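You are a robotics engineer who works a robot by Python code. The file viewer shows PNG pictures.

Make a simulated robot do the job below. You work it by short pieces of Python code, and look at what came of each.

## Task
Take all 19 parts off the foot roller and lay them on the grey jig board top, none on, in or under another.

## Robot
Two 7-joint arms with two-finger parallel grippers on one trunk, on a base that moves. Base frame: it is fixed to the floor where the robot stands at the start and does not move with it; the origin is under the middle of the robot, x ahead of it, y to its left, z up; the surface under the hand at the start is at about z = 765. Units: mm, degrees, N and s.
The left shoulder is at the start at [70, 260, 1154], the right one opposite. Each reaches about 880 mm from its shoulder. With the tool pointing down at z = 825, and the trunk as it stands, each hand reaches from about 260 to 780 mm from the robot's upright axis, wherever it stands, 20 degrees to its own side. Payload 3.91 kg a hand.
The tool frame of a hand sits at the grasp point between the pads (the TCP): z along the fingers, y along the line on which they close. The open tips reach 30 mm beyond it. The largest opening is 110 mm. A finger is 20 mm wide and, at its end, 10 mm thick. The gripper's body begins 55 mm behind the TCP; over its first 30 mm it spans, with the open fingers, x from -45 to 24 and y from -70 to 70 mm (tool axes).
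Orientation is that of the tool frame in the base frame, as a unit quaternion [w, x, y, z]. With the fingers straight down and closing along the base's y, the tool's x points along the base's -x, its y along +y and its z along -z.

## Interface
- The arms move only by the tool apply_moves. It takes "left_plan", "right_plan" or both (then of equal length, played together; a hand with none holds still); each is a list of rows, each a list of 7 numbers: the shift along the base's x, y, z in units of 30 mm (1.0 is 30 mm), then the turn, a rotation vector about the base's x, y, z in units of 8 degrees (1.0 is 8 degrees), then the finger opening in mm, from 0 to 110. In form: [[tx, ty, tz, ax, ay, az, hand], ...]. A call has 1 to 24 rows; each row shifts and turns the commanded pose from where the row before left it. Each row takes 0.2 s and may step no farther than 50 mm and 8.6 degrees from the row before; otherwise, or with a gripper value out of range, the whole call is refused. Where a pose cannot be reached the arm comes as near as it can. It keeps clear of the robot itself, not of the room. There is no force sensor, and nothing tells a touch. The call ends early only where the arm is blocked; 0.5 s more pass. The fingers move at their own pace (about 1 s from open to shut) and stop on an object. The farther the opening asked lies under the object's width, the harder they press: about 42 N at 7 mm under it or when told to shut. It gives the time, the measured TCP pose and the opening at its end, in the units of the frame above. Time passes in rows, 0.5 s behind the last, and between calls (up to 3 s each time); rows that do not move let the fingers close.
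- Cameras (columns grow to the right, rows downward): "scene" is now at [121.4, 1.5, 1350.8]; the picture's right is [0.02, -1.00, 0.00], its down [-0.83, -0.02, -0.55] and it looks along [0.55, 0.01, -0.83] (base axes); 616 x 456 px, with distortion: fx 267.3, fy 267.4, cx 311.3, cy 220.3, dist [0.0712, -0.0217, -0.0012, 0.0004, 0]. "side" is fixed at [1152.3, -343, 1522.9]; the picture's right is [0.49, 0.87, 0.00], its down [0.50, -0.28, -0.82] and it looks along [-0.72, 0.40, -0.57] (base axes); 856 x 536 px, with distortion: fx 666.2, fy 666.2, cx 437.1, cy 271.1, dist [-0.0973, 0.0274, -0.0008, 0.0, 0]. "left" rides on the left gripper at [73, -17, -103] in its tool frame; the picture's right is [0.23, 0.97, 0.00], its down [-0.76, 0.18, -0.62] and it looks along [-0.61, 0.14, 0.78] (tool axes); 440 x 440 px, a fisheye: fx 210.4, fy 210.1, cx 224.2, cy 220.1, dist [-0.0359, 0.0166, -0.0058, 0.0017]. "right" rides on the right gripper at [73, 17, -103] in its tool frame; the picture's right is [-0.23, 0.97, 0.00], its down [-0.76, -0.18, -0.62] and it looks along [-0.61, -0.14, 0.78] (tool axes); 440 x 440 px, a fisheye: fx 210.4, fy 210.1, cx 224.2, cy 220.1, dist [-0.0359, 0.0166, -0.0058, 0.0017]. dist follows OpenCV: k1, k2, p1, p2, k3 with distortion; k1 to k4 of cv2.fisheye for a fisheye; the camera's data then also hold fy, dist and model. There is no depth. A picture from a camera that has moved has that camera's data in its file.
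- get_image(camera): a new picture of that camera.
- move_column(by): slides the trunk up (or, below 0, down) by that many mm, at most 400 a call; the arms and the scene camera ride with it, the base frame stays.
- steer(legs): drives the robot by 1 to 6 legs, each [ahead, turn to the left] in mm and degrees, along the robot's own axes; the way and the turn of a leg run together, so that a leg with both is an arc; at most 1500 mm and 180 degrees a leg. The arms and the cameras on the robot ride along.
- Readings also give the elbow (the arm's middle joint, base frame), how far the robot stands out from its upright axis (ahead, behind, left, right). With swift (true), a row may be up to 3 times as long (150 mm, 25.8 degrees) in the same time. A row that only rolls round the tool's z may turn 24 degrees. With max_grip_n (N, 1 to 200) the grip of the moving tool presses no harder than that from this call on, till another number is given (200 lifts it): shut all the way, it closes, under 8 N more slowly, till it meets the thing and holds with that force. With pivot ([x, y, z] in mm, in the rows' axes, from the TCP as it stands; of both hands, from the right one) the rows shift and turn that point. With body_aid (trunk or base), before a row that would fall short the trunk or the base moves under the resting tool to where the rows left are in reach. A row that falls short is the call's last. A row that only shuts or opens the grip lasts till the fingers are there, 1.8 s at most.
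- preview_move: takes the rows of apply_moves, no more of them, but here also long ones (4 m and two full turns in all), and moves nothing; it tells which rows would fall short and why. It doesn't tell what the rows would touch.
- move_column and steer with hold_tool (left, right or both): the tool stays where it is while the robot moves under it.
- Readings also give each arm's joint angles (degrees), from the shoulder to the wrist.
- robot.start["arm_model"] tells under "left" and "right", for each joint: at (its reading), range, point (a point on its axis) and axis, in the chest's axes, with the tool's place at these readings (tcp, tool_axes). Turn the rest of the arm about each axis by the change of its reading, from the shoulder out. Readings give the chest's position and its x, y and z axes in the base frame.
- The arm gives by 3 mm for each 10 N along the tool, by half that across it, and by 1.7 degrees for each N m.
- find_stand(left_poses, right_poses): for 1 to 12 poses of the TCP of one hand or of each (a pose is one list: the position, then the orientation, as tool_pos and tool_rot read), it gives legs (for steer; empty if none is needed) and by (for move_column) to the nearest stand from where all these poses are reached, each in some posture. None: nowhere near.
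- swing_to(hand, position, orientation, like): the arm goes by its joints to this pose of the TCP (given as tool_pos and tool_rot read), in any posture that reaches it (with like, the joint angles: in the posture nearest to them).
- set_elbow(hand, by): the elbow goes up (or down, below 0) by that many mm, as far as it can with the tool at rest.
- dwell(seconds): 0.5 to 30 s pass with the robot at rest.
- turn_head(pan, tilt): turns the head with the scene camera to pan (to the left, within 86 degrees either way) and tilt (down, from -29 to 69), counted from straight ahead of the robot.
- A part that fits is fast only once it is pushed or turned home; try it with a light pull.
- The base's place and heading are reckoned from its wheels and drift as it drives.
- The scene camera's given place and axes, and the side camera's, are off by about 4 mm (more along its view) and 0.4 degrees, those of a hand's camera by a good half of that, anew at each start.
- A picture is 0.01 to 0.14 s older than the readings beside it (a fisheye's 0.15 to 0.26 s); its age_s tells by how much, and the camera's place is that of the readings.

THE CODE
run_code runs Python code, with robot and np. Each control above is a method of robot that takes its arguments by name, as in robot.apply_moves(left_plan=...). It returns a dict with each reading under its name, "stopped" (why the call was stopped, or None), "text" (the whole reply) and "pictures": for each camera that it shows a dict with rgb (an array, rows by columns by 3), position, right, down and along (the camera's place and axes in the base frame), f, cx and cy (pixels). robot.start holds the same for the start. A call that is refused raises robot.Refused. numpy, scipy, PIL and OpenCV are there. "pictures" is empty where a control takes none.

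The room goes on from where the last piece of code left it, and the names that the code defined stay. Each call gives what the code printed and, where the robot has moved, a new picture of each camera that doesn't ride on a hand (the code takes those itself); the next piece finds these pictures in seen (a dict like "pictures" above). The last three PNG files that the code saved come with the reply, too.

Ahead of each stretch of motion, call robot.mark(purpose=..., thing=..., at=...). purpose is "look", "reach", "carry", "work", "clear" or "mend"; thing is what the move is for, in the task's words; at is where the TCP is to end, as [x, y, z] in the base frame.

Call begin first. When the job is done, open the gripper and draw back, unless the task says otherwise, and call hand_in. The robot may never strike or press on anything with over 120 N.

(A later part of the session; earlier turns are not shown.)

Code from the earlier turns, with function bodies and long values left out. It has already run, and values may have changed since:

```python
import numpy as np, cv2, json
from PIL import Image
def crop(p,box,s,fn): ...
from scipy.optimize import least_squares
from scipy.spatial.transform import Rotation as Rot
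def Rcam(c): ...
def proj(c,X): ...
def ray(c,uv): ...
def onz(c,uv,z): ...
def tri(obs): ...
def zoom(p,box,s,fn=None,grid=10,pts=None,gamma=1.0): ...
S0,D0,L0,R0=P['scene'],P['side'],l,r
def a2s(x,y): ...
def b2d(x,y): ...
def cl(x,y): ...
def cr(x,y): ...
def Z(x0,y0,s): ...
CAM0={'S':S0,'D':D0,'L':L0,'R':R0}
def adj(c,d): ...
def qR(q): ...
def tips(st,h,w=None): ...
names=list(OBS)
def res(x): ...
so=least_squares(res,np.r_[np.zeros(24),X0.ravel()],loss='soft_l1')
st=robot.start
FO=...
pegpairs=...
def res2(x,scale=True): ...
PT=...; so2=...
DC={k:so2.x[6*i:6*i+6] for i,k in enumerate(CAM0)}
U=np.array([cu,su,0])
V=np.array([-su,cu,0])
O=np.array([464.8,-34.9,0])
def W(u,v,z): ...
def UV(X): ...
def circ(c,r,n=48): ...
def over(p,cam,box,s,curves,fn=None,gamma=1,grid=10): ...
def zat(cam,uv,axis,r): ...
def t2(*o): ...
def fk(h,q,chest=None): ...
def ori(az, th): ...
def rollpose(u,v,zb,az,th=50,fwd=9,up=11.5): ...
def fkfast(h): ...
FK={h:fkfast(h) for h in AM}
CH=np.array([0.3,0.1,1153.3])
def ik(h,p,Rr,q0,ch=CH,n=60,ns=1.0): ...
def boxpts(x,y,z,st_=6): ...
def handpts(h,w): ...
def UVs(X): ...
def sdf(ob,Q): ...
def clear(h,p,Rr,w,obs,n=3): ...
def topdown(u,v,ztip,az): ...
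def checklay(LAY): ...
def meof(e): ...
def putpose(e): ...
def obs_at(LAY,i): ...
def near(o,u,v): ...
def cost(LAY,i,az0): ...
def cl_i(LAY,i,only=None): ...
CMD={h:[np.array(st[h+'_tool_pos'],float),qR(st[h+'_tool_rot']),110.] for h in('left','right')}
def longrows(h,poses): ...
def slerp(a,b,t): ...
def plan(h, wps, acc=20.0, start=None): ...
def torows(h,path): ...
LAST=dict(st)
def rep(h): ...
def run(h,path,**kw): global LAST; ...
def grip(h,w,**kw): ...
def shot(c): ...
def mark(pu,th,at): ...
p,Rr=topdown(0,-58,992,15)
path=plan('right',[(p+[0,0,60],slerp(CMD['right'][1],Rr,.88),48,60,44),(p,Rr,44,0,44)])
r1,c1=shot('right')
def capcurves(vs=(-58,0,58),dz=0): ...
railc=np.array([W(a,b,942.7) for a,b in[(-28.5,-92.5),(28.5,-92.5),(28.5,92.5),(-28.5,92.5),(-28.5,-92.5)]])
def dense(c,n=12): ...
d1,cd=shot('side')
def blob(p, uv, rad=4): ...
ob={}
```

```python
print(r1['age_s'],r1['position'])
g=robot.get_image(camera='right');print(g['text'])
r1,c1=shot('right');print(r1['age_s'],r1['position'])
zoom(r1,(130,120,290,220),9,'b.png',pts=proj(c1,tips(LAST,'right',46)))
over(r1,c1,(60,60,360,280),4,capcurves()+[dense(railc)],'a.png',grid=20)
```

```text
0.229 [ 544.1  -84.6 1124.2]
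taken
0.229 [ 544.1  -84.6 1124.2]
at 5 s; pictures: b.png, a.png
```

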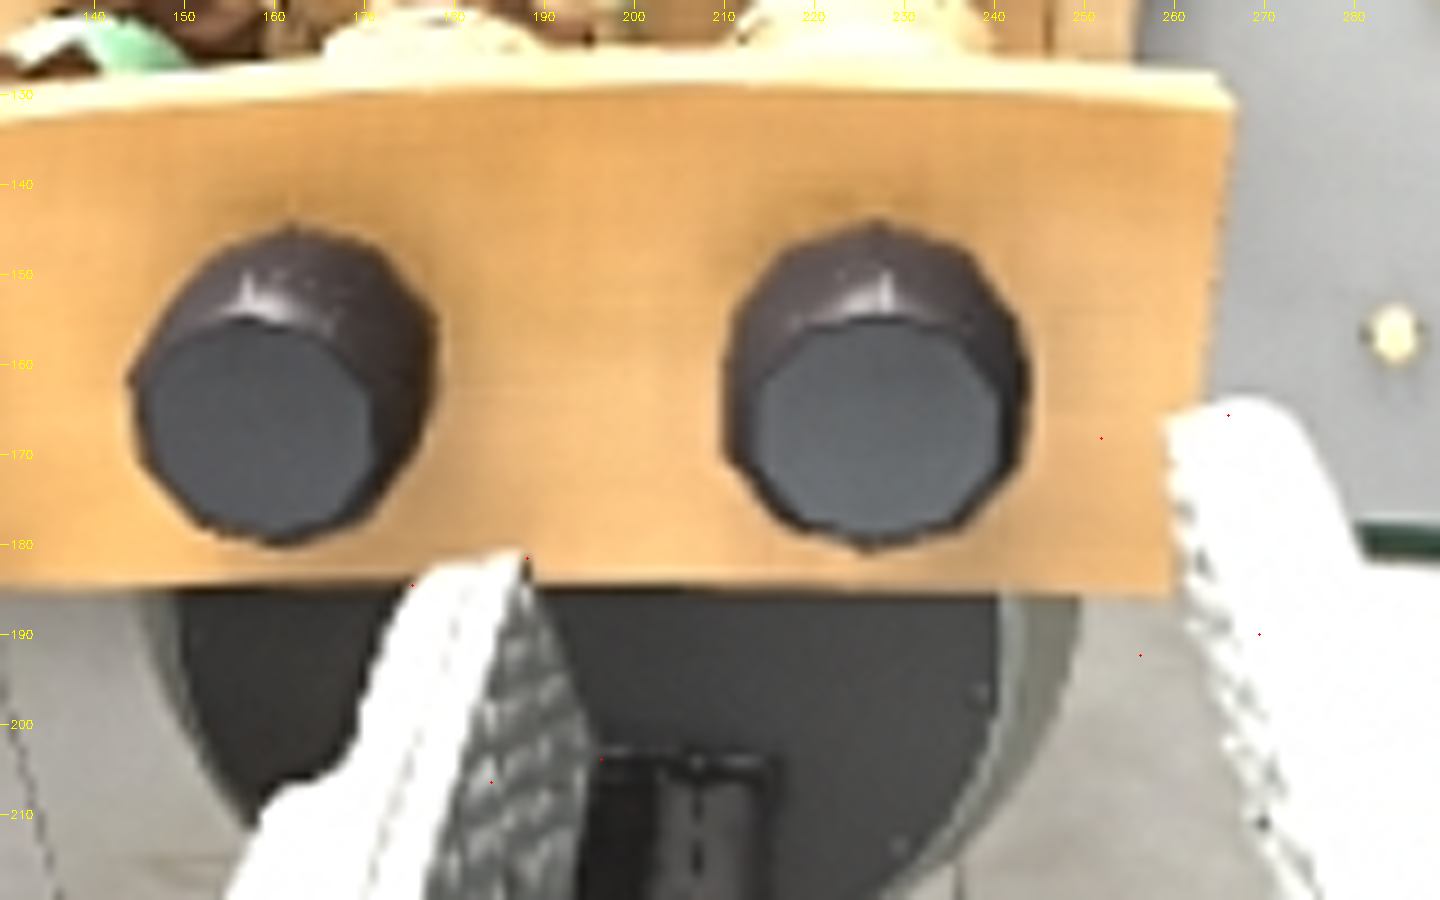

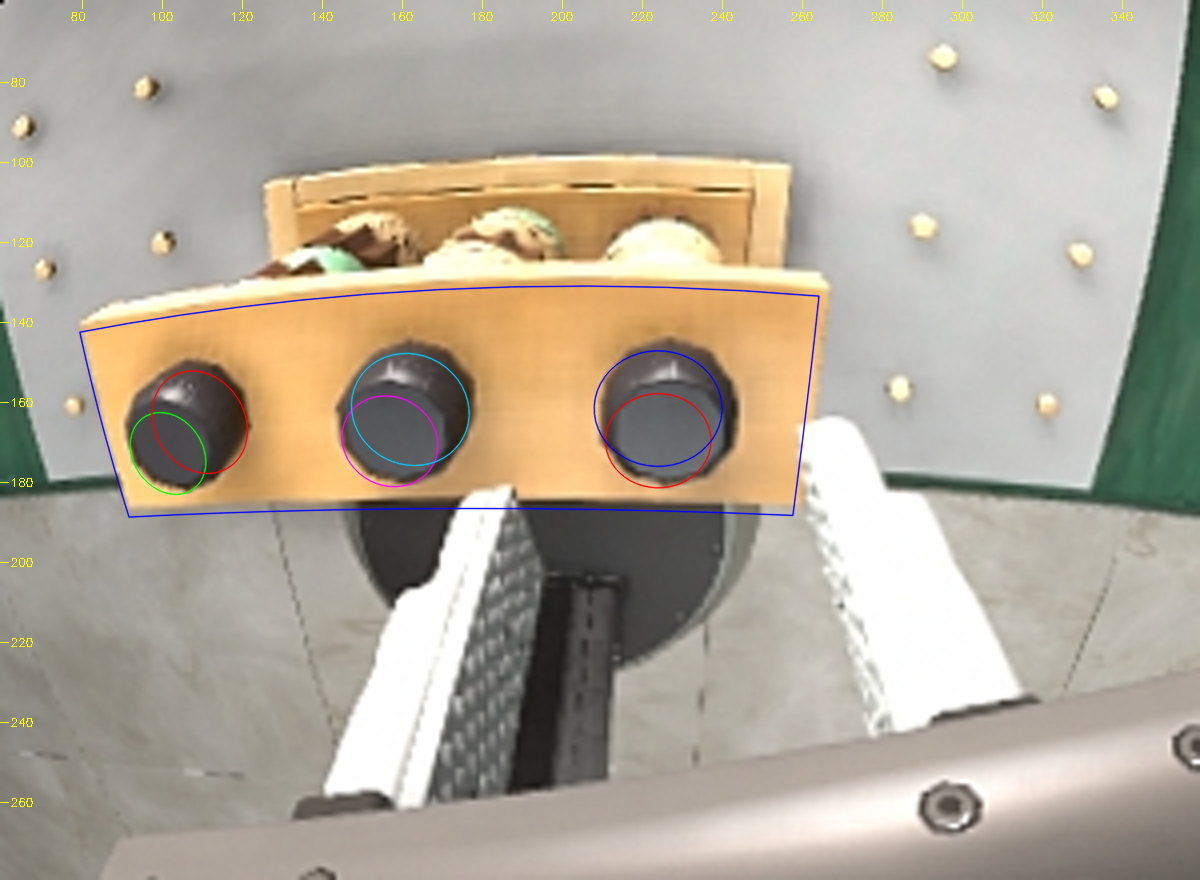

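```python
LAST=robot.dwell(seconds=.5);rep('right')
r1b,c1b=shot('right');print(r1b['age_s'],r1b['position'],np.abs(r1b['rgb'].astype(int)-r1['rgb']).mean())
zoom(r1b,(130,120,290,220),9,'b.png',pts=proj(c1b,tips(LAST,'right',46)))
d1,cd=shot('side');s1,cs=shot('scene')
Image.fromarray(np.hstack([zoom(d1,(320,260,390,320),10,pts=proj(cd,tips(LAST,'right',46))),zoom(s1,(340,130,410,190),10,pts=proj(cs,tips(LAST,'right',46)))])).save('a.png')
```

```text
t=5.7 right err [-0.1  1.1 -0.3] [-0.2  0.2 -0.1] w 44.0 q [121.8, 13.0, -108.5, 109.1, -69.7, 25.8, -13.8] chest 1151.3 
0.241 [ 544.1  -84.5 1124.3] 3.6781473829201103
at 6 s; pictures: scene, side, b.png, a.png
```

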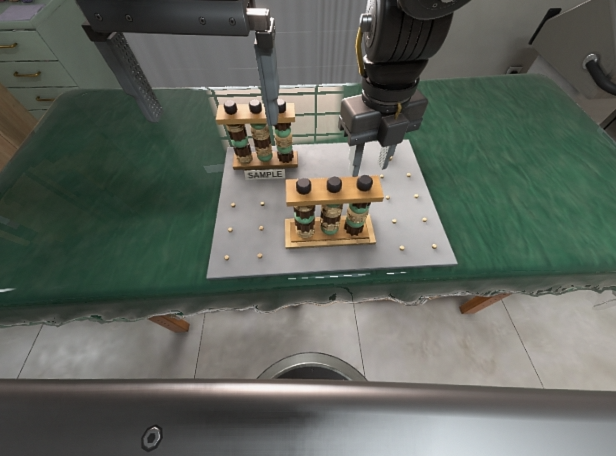

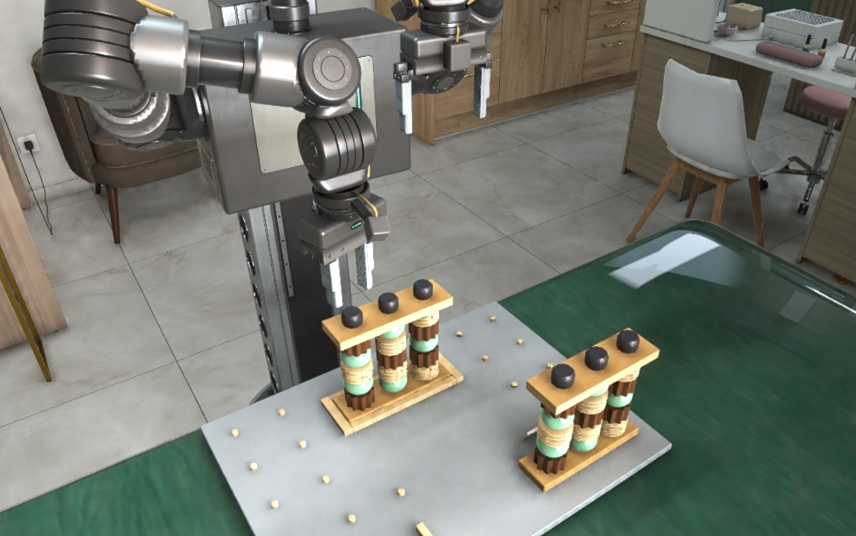

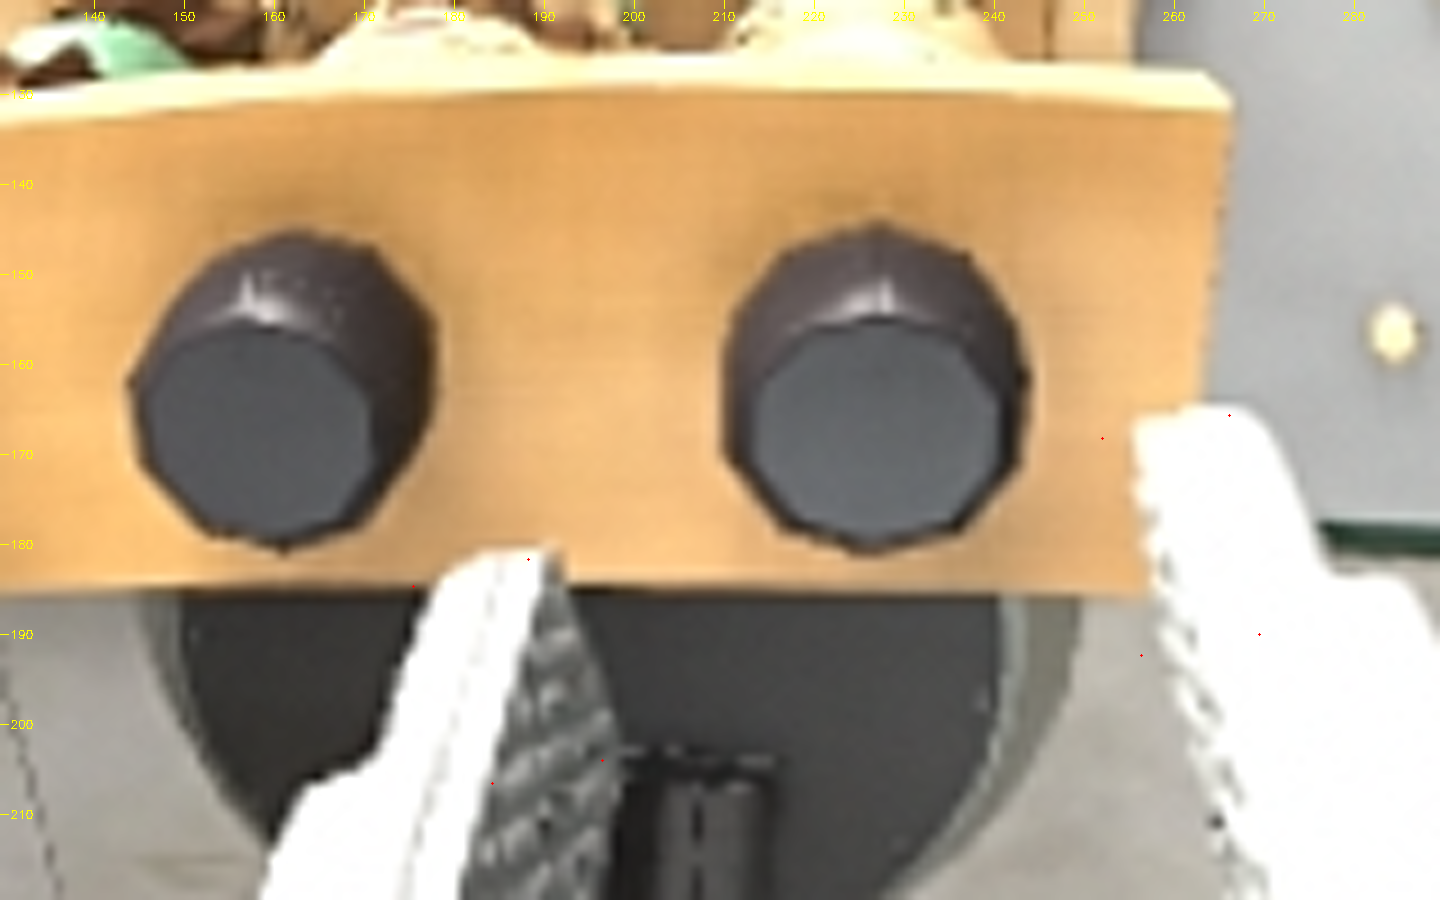

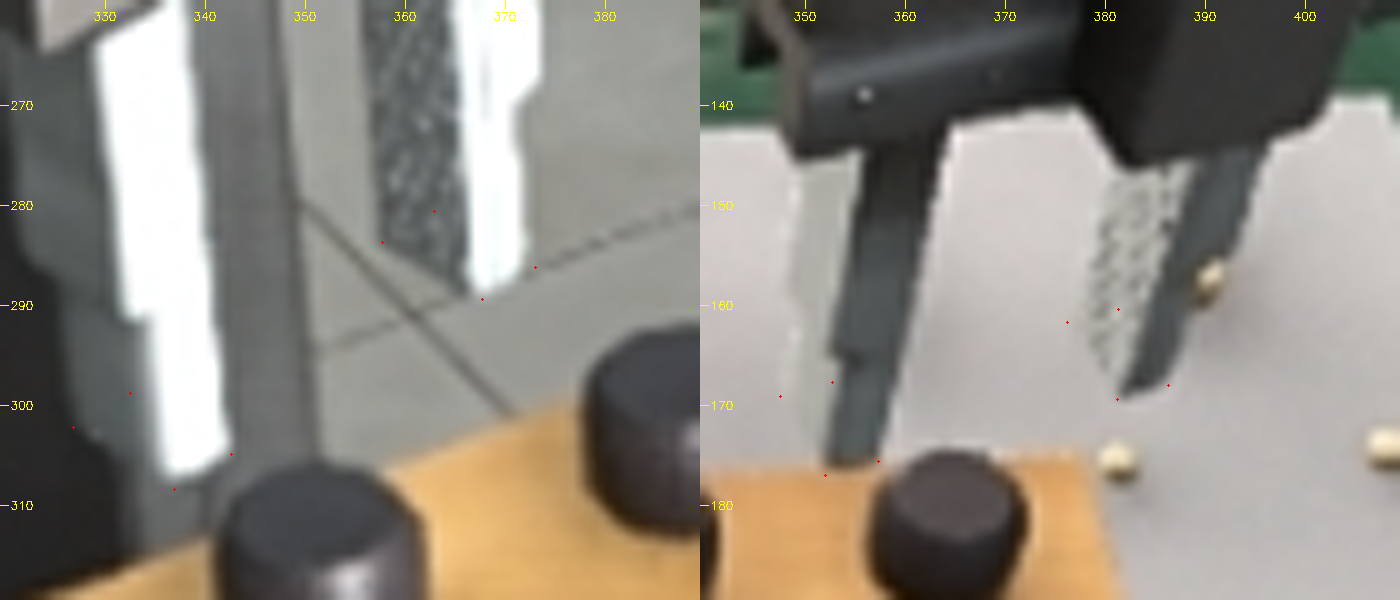

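```python
def intool(c,s,h):
    Rr=qR(s[h+'_tool_rot']);return Rr.inv().apply(c['position']-np.array(s[h+'_tool_pos'])).round(2),Rr.inv().apply(Rcam(c)).round(4)
print(intool(R0,st,'right'));print(intool(r1b,LAST,'right'));print(intool(L0,st,'left'))
l1,_=shot('left');print(intool(l1,LAST,'left'))
print(LAST['text'])
print(DC)
```

```text
(array([  71.93,   15.86, -102.71]), array([[-2.276e-01,  9.738e-01, -7.000e-04],
       [-7.624e-01, -1.787e-01, -6.219e-01],
       [-6.058e-01, -1.411e-01,  7.830e-01]]))
(array([  72.46,   18.35, -102.89]), array([[-2.288e-01,  9.735e-01, -1.000e-04],
       [-7.630e-01, -1.794e-01, -6.211e-01],
       [-6.047e-01, -1.421e-01,  7.837e-01]]))
(array([  72.4 ,  -17.69, -102.54]), array([[ 0.2275,  0.9738,  0.0012],
       [-0.7625,  0.1789, -0.6217],
       [-0.6056,  0.1405,  0.7834]]))
(array([  72.4 ,  -17.69, -102.64]), array([[ 0.2275,  0.9738,  0.0011],
       [-0.7627,  0.1789, -0.6215],
       [-0.6054,  0.1406,  0.7835]]))
t: 5.7
left_tool_pos: [372.1, 107.5, 1191.9]
left_tool_rot: [0.0, 0.0, 1.0, 0.001]
left_gripper_width: 110.1
left_joint angles: [143.5, 18.7, -96.7, 116.0, -74.9, 50.0, -168.8]
left_elbow: [292.5, 352.2, 1446.6]
right_tool_pos: [469.3, -91.6, 1021.7]
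right_tool_rot: [0.001, 0.986, 0.169, -0.002]
right_gripper_width: 44.0
right_joint angles: [121.8, 13.0, -108.5, 109.1, -69.7, 25.8, -13.8]
right_elbow: [392.2, -314.1, 1341.1]
trunk travel left (down, up): [-664.0, 276.0]
robot x, y, heading: [-1.4, 4.5, -0.1]
stands out: [569.0, 284.0, 412.0, 382.0]
chest position: [-0.0, -0.2, 1151.3]
chest axes: [[1.0, 0.0, -0.0002], [0.0, 1.0, 0.0], [0.0002, 0.0, 1.0]]
head pan, tilt: [1.3, 56.5]
{'S': array([-0.98606675,  0.7710962 , 10.22205031,  0.07161385, -0.27399012,
       -0.16921785]), 'D': array([ 3.72338946, -1.80936308, -3.48439568, -0.10922233,  0.02216545,
       -0.17705264]), 'L': array([ 3.21250528,  1.08446607,  0.03177886, -0.10258635, -0.06299437,
       -0.07688729]), 'R': array([-0.36322909, -0.2389819 ,  0.79215132,  0.10492925, -0.06699619,
        0.10574481])}
at 6 s; pictures: none, as the robot has not moved
```

```python
MOUNT={'right':np.array([72.5,17.2,-102.7]),'left':np.array([72.5,-17.2,-102.7])}
def mR(h):
    s=1 if h=='right' else -1
    M=np.array([[-.2278*s,.9737,0],[-.7627,-.1787*s,-.6216],[-.6054,-.1414*s,.7833]]);u,_,vt=np.linalg.svd(M);return u@vt
def toolof(c,h):
    Rt=Rot.from_matrix(Rcam(c).T@mR(h));return np.array(c['position'])-Rt.apply(MOUNT[h]),Rt
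z9=Z(130,120,9);z3=Z(0,0,3);z4=Z(60,60,4)
FR=[]  # extra frames: (camkey, cam, {name:uv})
ob={n:blob(r1b,proj(c1b,PT[n])[0],6) for n in names if n[0]=='p'};ob={k:v for k,v in ob.items() if v}
ob.update({'capR':z9(877,428),'capM':z9(260,427),'r_fr':z9(1234,110),'r_nr':z4(802,505),'r_nl':z3(276,560),'r_fl':z3(243,421),'n_fl':z3(378,317),'n_fr':z3(772,303),'b_nr':z3(998,545),'b_nl':z3(217,539)})
FR.append(('R',r1b,ob))
FO2=[(h,c,CAM0[c],toolof(CAM0[h[0].upper()],h),110,sx,sy,uv) for h,c,sx,sy,uv in FO]
T1=toolof(r1b,'right')
FO2+=[('right','R',r1b,T1,44,1,-1,z9(553,551)),('right','R',r1b,T1,44,-1,-1,z9(624,752)),('right','R',r1b,T1,44,1,1,z9(1133,424)),
('right','D',d1,T1,44,1,-1,(366.4,289.0)),('right','D',d1,T1,44,-1,-1,(357.2,284.0)),('right','D',d1,T1,44,1,1,(342.3,305.0)),('right','S',s1,T1,44,-1,1,(381.5,169.5)),('right','S',s1,T1,44,-1,-1,(357.3,175.8))]
def solve(x0):
    def f(x):
        nb=len(so.x);r=list(res(x[:nb]));e=x[nb:nb+3];d={k:x[6*i:6*i+6] for i,k in enumerate(CAM0)}
        X=dict(zip(names,x[24:nb].reshape(-1,3)))
        for h,c,cam,(p,Rr),w,sx,sy,uv in FO2:
            r+=list((proj(adj(cam,d[c]),p+Rr.apply([sx*(10+e[0]),sy*(w/2+e[1]),30+e[2]]))[0]-uv)/.5)
        for c,cam,ob in FR:
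            ca=adj(cam,d[c]);r+=list(((proj(ca,[X[n] for n in ob])-np.array(list(ob.values())))/.4).ravel())
        r+=list(e/[.7,1,.7])
        for a,b,dd in pegpairs: r.append((np.linalg.norm(X[a]-X[b])-dd)/.7)
        return np.array(r)
    return least_squares(f,x0,loss='soft_l1')
so3=solve(so2.x[:-6])
def adopt(s):
    global DC,PT
    DC={k:s.x[6*i:6*i+6] for i,k in enumerate(CAM0)};PT=dict(zip(names,s.x[24:-3].reshape(-1,3)))
    print(s.cost,s.x[:24].reshape(4,6).round(2),s.x[-3:].round(2))
    for n in ['b_nl','b_fr','pRi2','pLi2','capL','capM','capR','r_nl','r_nr','r_fl','r_fr','n_nl','n_fr']: print(n,UV(PT[n]).round(1))
adopt(so3)
n0=len(res(so3.x[:-3]));print((so3.fun[n0:n0+2*len(FO2)]*.5).round(1).reshape(-1,2).tolist());print((so3.fun[n0+2*len(FO2):-11]*.4).round(1).reshape(-1,2).tolist())
print(UV(T1[0]),UV(CMD['right'][0]),np.degrees((T1[1]*CMD['right'][1].inv()).as_rotvec()))
print(toolof(R0,'right')[0],toolof(L0,'left')[0])
```

```text
73.33198599622256 [[-0.1   0.63 10.26  0.04 -0.23 -0.15]
 [ 2.88 -0.4  -4.26 -0.16 -0.02 -0.14]
 [ 2.69  1.01  0.04 -0.05 -0.08 -0.04]
 [-1.89  0.46  2.06  0.08 -0.2   0.08]] [-0.09  1.06  0.01]
b_nl [-98.2 279.3 776.8]
b_fr [ 323.  -280.4  776.8]
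pRi2 [  21.5 -166.3  780.6]
pLi2 [ 21.4 164.2 780.6]
capL [  0.   57.4 962.7]
capM [ 1.500e+00 -9.000e-01  9.629e+02]
capR [  1.3 -58.9 962.8]
r_nl [-27.9  92.  942.4]
r_nr [-26.8 -93.3 942.4]
r_fl [ 29.7  91.8 942.4]
r_fr [ 29.1 -93.2 942.4]
n_nl [-39.4 106.4 787.2]
n_fr [  42.2 -107.2  787.3]
[[0.7, -0.2], [0.1, 0.1], [0.0, -0.0], [-0.5, -0.4], [0.2, 0.6], [-0.0, -0.1], [-0.1, -0.6], [0.1, 0.3], [-0.1, 0.1], [0.3, 0.1], [-0.4, -0.5], [0.6, 0.3], [-0.4, -0.1], [-0.3, -0.0], [0.3, 0.2], [0.4, 0.3], [-0.3, -0.7], [0.2, -0.6], [-0.1, -0.4], [-0.1, -0.6], [-0.0, -0.4], [0.1, 0.1], [1.0, 0.2], [0.3, -0.4], [-0.1, -0.4], [0.0, -0.1], [0.2, -0.2]]
[[0.2, -0.3], [0.2, -0.3], [0.5, -0.4], [0.3, -0.5], [-0.3, -0.6], [-0.2, -0.3], [0.0, -0.2], [-0.1, -0.0], [0.1, -0.5], [0.1, -0.3], [0.1, -0.2], [0.1, 0.0], [0.1, -0.0], [-0.4, 0.2], [0.1, 0.2], [-0.1, 0.1], [-0.2, 0.1], [0.4, 1.0], [-0.8, 0.1], [0.0, 0.4], [0.1, 0.3], [-0.4, 0.5], [0.0, 0.5]]
[ 2.84753055e-01 -5.79049845e+01  1.02183813e+03] [-1.83236493e-14 -5.80000000e+01  1.02200000e+03] [-0.13989382  0.16854756 -0.18030294]
[ 350.53067004 -166.3792407  1207.04304425] [ 372.03760443  106.87764771 1191.93959462]
at 6 s; pictures: none, as the robot has not moved
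```

```python
O=O+1.0*U-.75*V
def qsteps(path,w0):
    # opening changes only in steps of 4 mm or more
    out=[];cur=w0;wl=path[-1][2]
    for p,Rr,w in path:
        if abs(w-cur)>=4 : cur=w if abs(w-wl)>=4 else wl
        out.append((p,Rr,cur))
    out[-1]=(out[-1][0],out[-1][1],wl);return out
def go(h,wps,acc=20.,**kw): return run(h,qsteps(plan(h,wps,acc),CMD[h][2]),**kw)
p,Rr=topdown(0.2,-58,946,15)
go('right',[(p,Rr,44,0,20)])
grip('right',0)
mark('work','right cap',p+[0,0,7])
go('right',[(p+[0,0,7],Rr,0,0,3)])
d2,cd=shot('side');r2,c2=shot('right')
print(UV(toolof(r2,'right')[0]))
Image.fromarray(np.hstack([zoom(D0,(310,270,480,440),5),zoom(d2,(310,270,480,440),5)])).save('a.png')
zoom(r2,(60,60,360,280),4,'b.png')
```

```text
t=6.8 right err [ 0.5 -0.6  1.2] [-0.2  0.2 -0.1] w 44.0 q [116.7, 12.8, -110.4, 109.8, -68.1, 19.9, -13.3] chest 1151.3 
t=7.6 right err [0.6 0.1 2.1] [-0.   0.1  0. ] w 27.8 q [116.7, 12.8, -110.4, 109.8, -68.0, 19.9, -13.4] chest 1151.3 
t=8.4 right err [ 0.7 -0.  -4.7] [-0.   0.1 -0.1] w 27.8 q [116.8, 13.0, -110.2, 110.1, -68.1, 19.9, -13.0] chest 1152.8 
[ 8.62135015e-01 -5.89296513e+01  9.77053578e+02]
at 9 s; pictures: scene, side, a.png, b.png
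```

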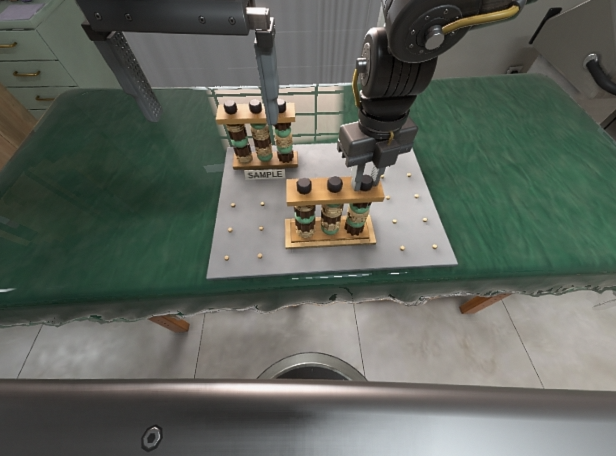

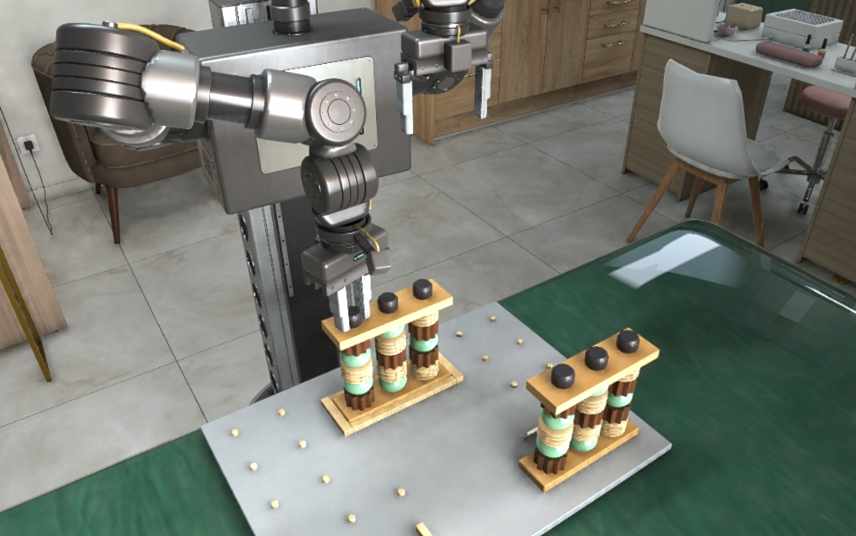

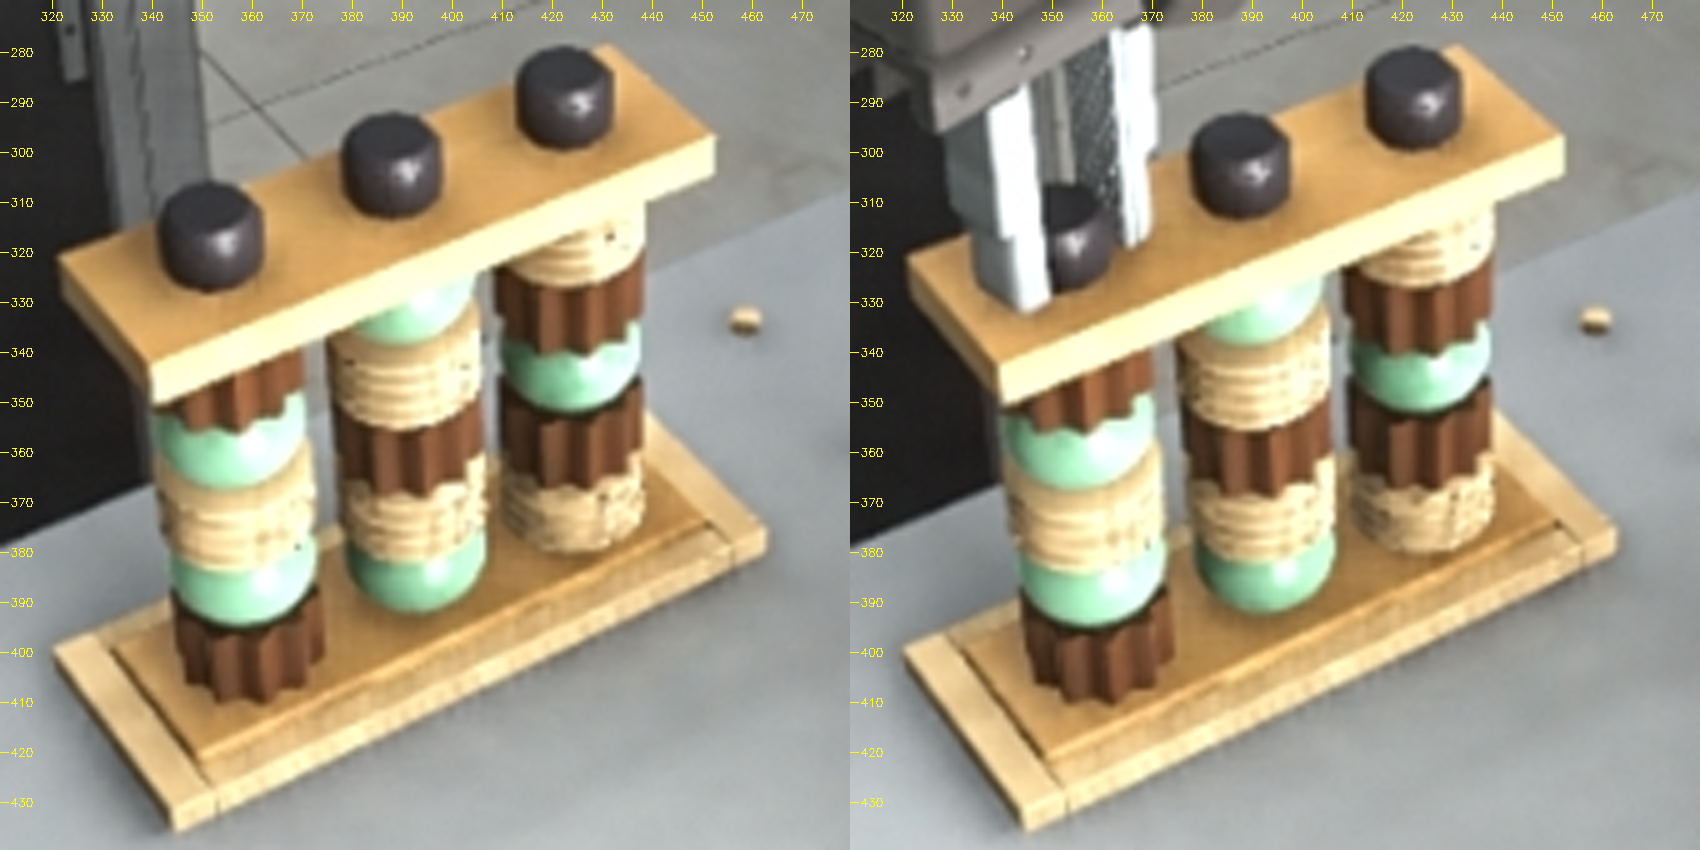

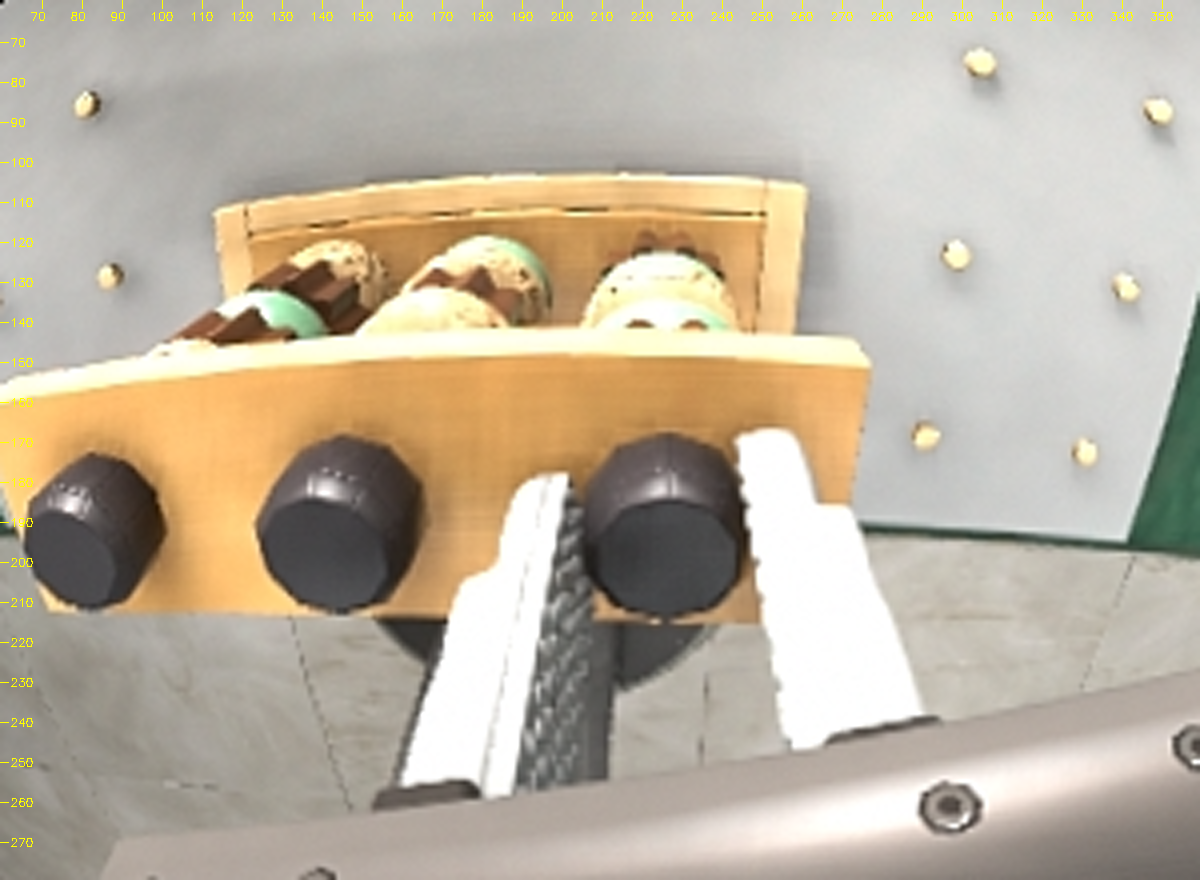

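```python
go('right',[(p+[0,0,12],Rr,0,0,3)])
d2,cd=shot('side');r2,c2=shot('right')
print(UV(toolof(r2,'right')[0]))
Image.fromarray(np.hstack([zoom(d2,(310,270,480,440),5),zoom(r2,(140,90,310,260),5)])).save('a.png')
```

```text
t=9.2 right err [ 0.3  0.8 -5.3] [-0.2  0.3 -0.1] w 27.8 q [117.2, 12.8, -110.0, 109.7, -68.4, 20.7, -13.4] chest 1153.1 
[  2.88135242 -57.50005765 981.24122569]
at 9 s; pictures: scene, side, a.png
```

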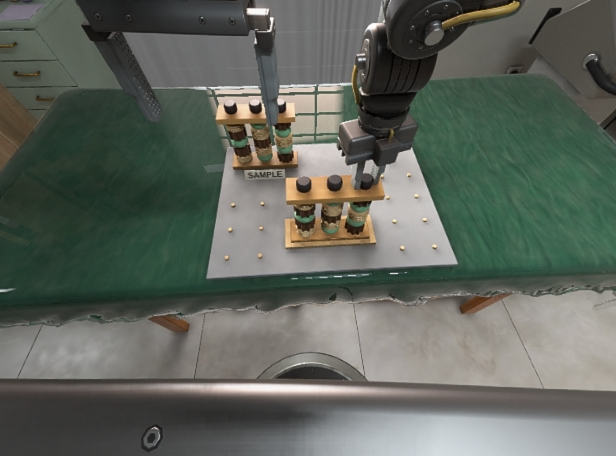

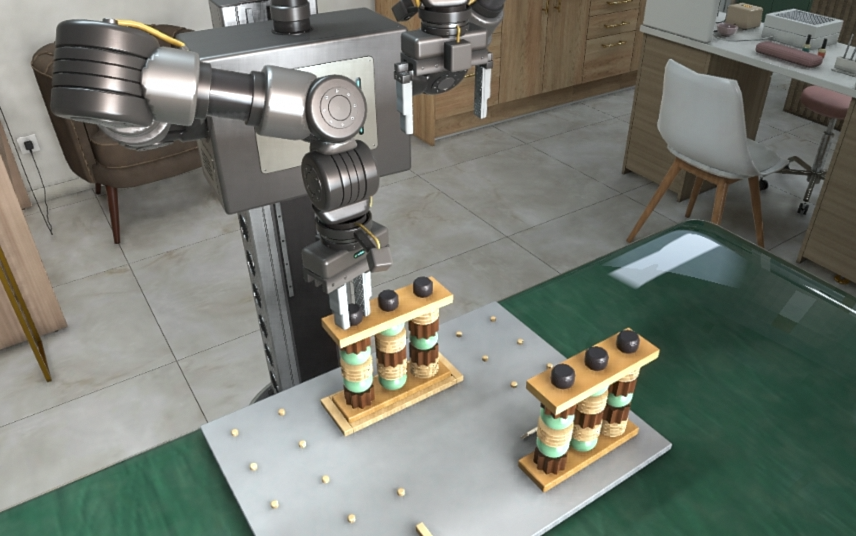

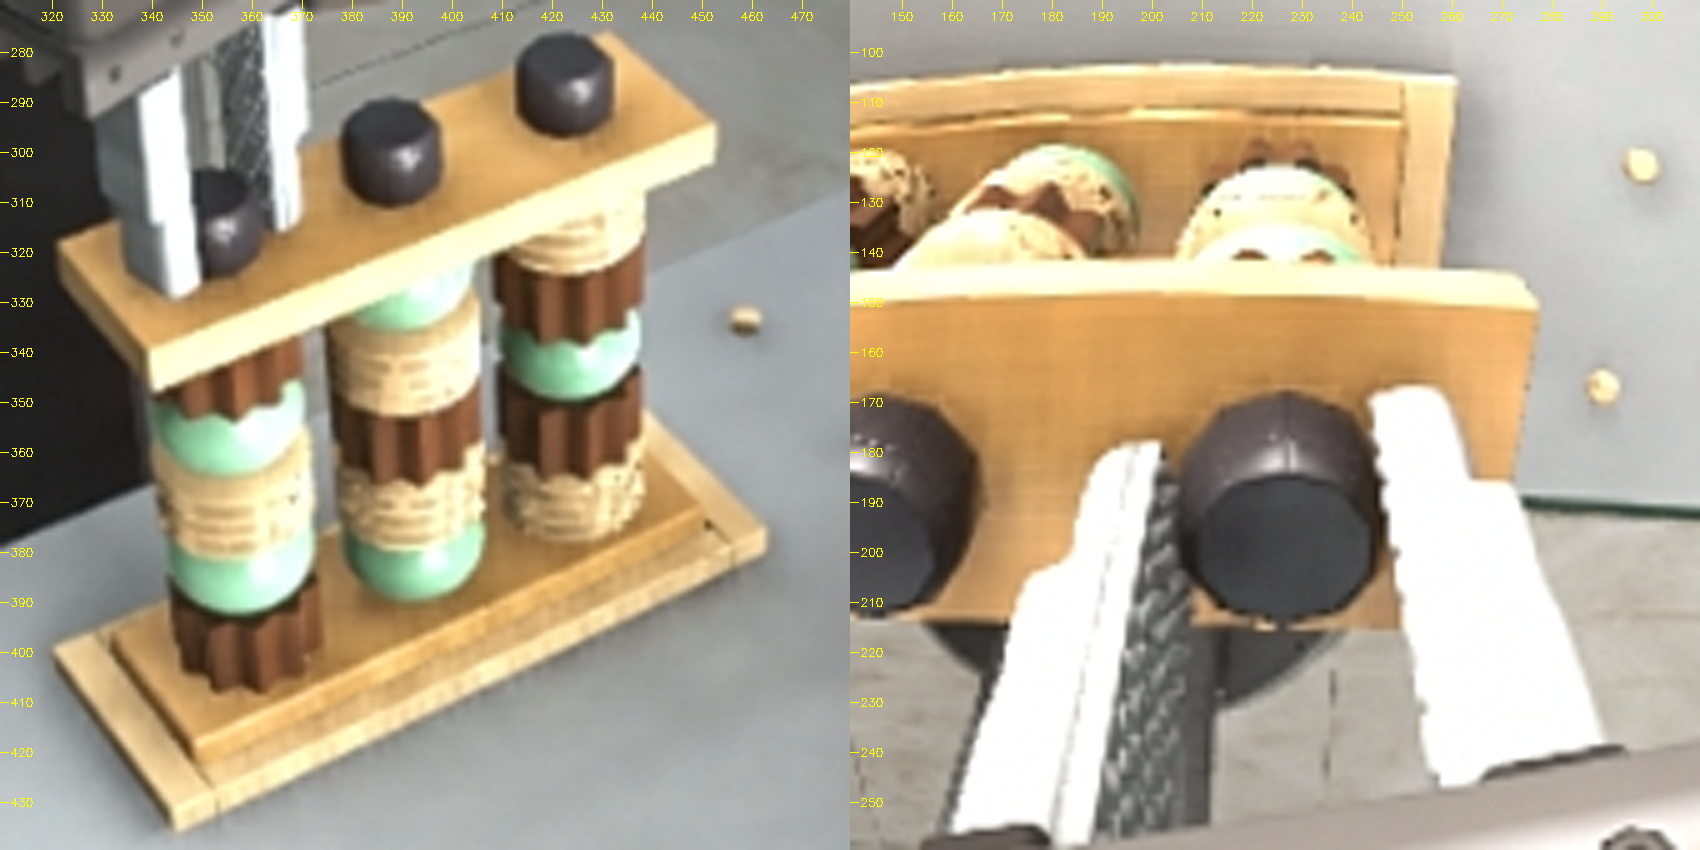

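```python
mark('mend','foot roller',p)
go('right',[(p+[0,0,0],Rr,0,0,5)])
def tippose(u,v,z,az,th):
    Rr=ori(az,th);return W(u,v,z)-Rr.apply([0,0,30]),Rr
ph,Rh=tippose(0,62,934,-90,80)
ppre=ph+60*V+[0,0,12]
q=np.array(LAST['left_joint angles'])
pathL=qsteps(plan('left',[(ppre+45*V+[0,0,50],slerp(CMD['left'][1],Rh,.88),76,60,44),(ppre,Rh,76,0,44)]),110)
print(len(pathL))
for P_,R_,w in pathL+[(ph,Rh,0)]:
    q,e,m=ik('left',P_,R_,q);print(UV(P_).round(0),w,q.round(0),round(e),round(m),FK['left'](q,CH)[2][3].round(0))
print(robot.preview_move(left_plan=torows('left',pathL+[(ph,Rh,76)]))['text'])
d2,cd=shot('side')
Image.fromarray(np.hstack([zoom(D0,(310,270,480,440),5),zoom(d2,(310,270,480,440),5)])).save('a.png')
```

```text
t=10.3 right err [-0.5  0.7  0.8] [-0.1 -0.  -0.1] w 27.8 q [116.5, 12.8, -110.1, 110.0, -68.3, 19.7, -13.2] chest 1153.4 
17
[ -80.  151. 1187.] 110 [ 149.   19. -108.  117.  -62.   52. -165.] 0 7 [ 265.  353. 1466.]
[ -76.  154. 1177.] 110 [ 147.   21. -108.  117.  -60.   51. -161.] 0 11 [ 278.  369. 1452.]
[ -70.  157. 1163.] 104.82614151365739 [ 142.   25. -107.  118.  -58.   50. -156.] 0 16 [ 296.  393. 1428.]
[ -64.  161. 1149.] 104.82614151365739 [ 137.   29. -105.  118.  -57.   49. -152.] 0 20 [ 311.  417. 1401.]
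[ -57.  164. 1134.] 99.68581842380321 [ 132.   33. -104.  118.  -55.   47. -148.] 0 24 [ 323.  441. 1372.]
[ -51.  168. 1120.] 99.68581842380321 [ 127.   37. -102.  119.  -54.   46. -144.] 0 25 [ 330.  464. 1340.]
[ -45.  171. 1105.] 94.54549533394905 [ 121.   41. -100.  119.  -52.   44. -140.] 0 25 [ 334.  485. 1308.]
[ -39.  175. 1091.] 94.54549533394905 [ 116.   45.  -97.  119.  -50.   42. -137.] 0 25 [ 334.  505. 1275.]
[ -32.  178. 1076.] 89.40517224409489 [ 110.   48.  -95.  119.  -47.   40. -134.] 0 25 [ 330.  522. 1243.]
[ -26.  182. 1062.] 89.40517224409489 [ 103.   52.  -92.  119.  -44.   38. -131.] 0 25 [ 323.  537. 1212.]
[ -20.  185. 1047.] 84.28739597677186 [  97.   55.  -90.  119.  -41.   37. -128.] 0 25 [ 313.  550. 1182.]
[ -14.  187. 1032.] 84.28739597677186 [  90.   57.  -87.  119.  -36.   34. -125.] 0 25 [ 303.  560. 1155.]
[  -9.  186. 1016.] 76.0 [  83.   59.  -85.  119.  -31.   32. -123.] 0 25 [ 292.  567. 1129.]
[ -4. 181. 998.] 76.0 [  76.   59.  -83.  119.  -26.   29. -120.] 0 25 [ 284.  570. 1104.]
[ -1. 172. 977.] 76.0 [  69.   59.  -82.  119.  -20.   25. -118.] 0 25 [ 278.  569. 1077.]
[ -0. 159. 959.] 76.0 [  63.   58.  -81.  119.  -15.   21. -117.] 0 25 [ 276.  563. 1054.]
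[  0. 152. 951.] 76.0 [  60.   56.  -80.  119.  -14.   20. -117.] 0 25 [ 276.  559. 1042.]
[  0.  92. 939.] 0 [  59.   48.  -80.  117.  -14.   12. -118.] 0 27 [ 312.  519. 1016.]
every row is in reach
at 10 s; pictures: scene, side, a.png
```

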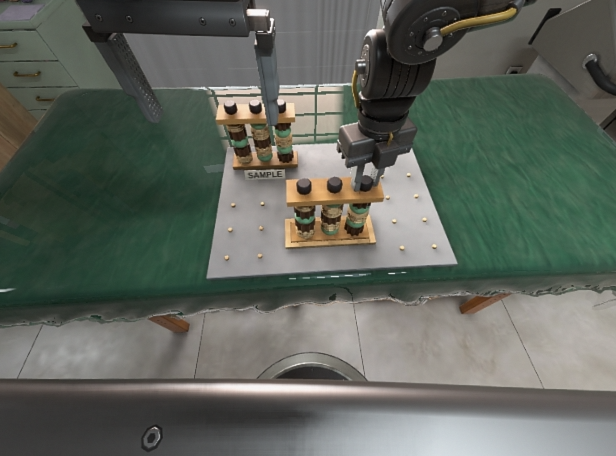

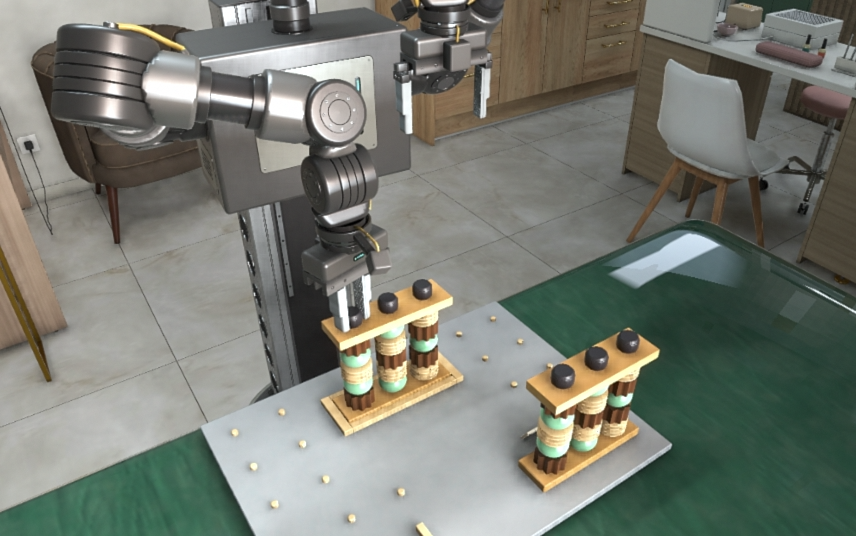

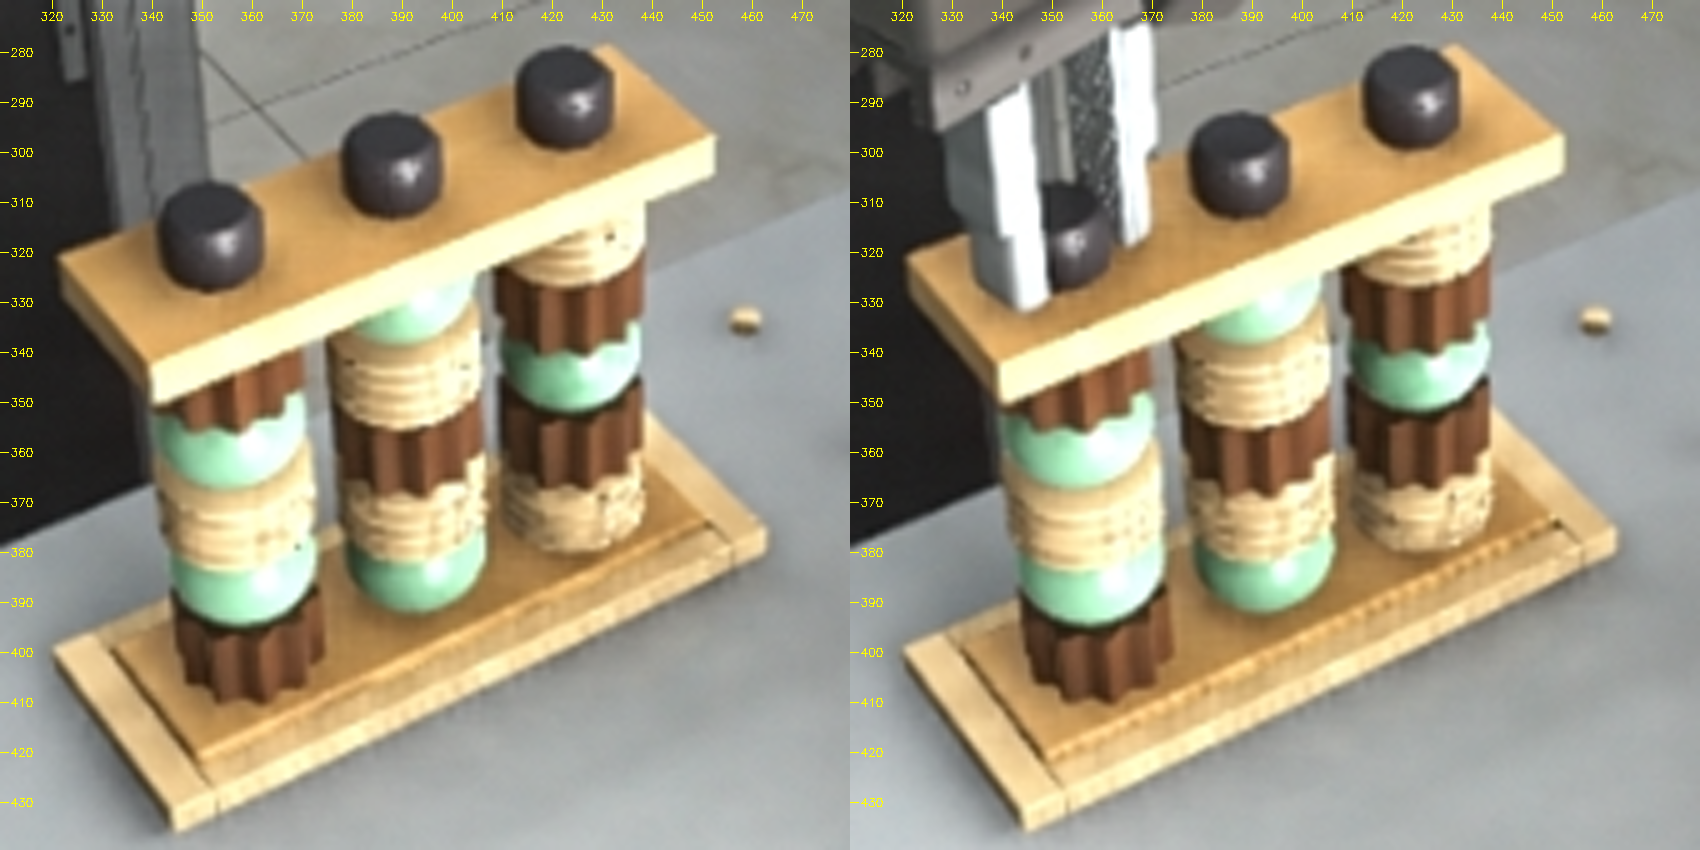

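```python
mark('reach','top rail (to steady the foot roller)',ph)
run('left',pathL);rep('right')
l2,c2=shot('left')
T2=toolof(l2,'left');print(UV(T2[0]),UV(CMD['left'][0]),np.degrees((T2[1]*CMD['left'][1].inv()).as_rotvec()))
def railcurves(dz=0): return [dense(np.array([W(a,b,z+dz) for a,b in[(-28.5,-92.5),(28.5,-92.5),(28.5,92.5),(-28.5,92.5),(-28.5,-92.5)]])) for z in(942.4,928.5)]
over(l2,c2,(100,40,360,280),5,capcurves()+railcurves(),'a.png',grid=20)
zoom(l2,(0,0,440,300),3,'b.png',grid=20,pts=proj(c2,np.vstack([[PT[n] for n in names],T2[0]+T2[1].apply([[x,y,30] for x in(-10,10) for y in(-39,39)])])))
```

```text
t=14.1 left err [-1.1  1.3  1. ] [0.2 0.1 0. ] w 76.0 q [70.0, 57.0, -94.4, 119.2, -5.3, 19.4, -115.2] chest 1153.0 
t=14.1 right err [-0.6  0.7  0.7] [-0.1  0.1  0. ] w 27.8 q [116.6, 12.9, -110.1, 110.0, -68.2, 19.7, -13.4] chest 1153.0 
[4.78130555e-01 1.52295095e+02 9.51705813e+02] [5.88538324e-15 1.51544233e+02 9.51209445e+02] [ 0.2897945  -0.05577135  0.18680319]
at 14 s; pictures: scene, side, a.png, b.png
```

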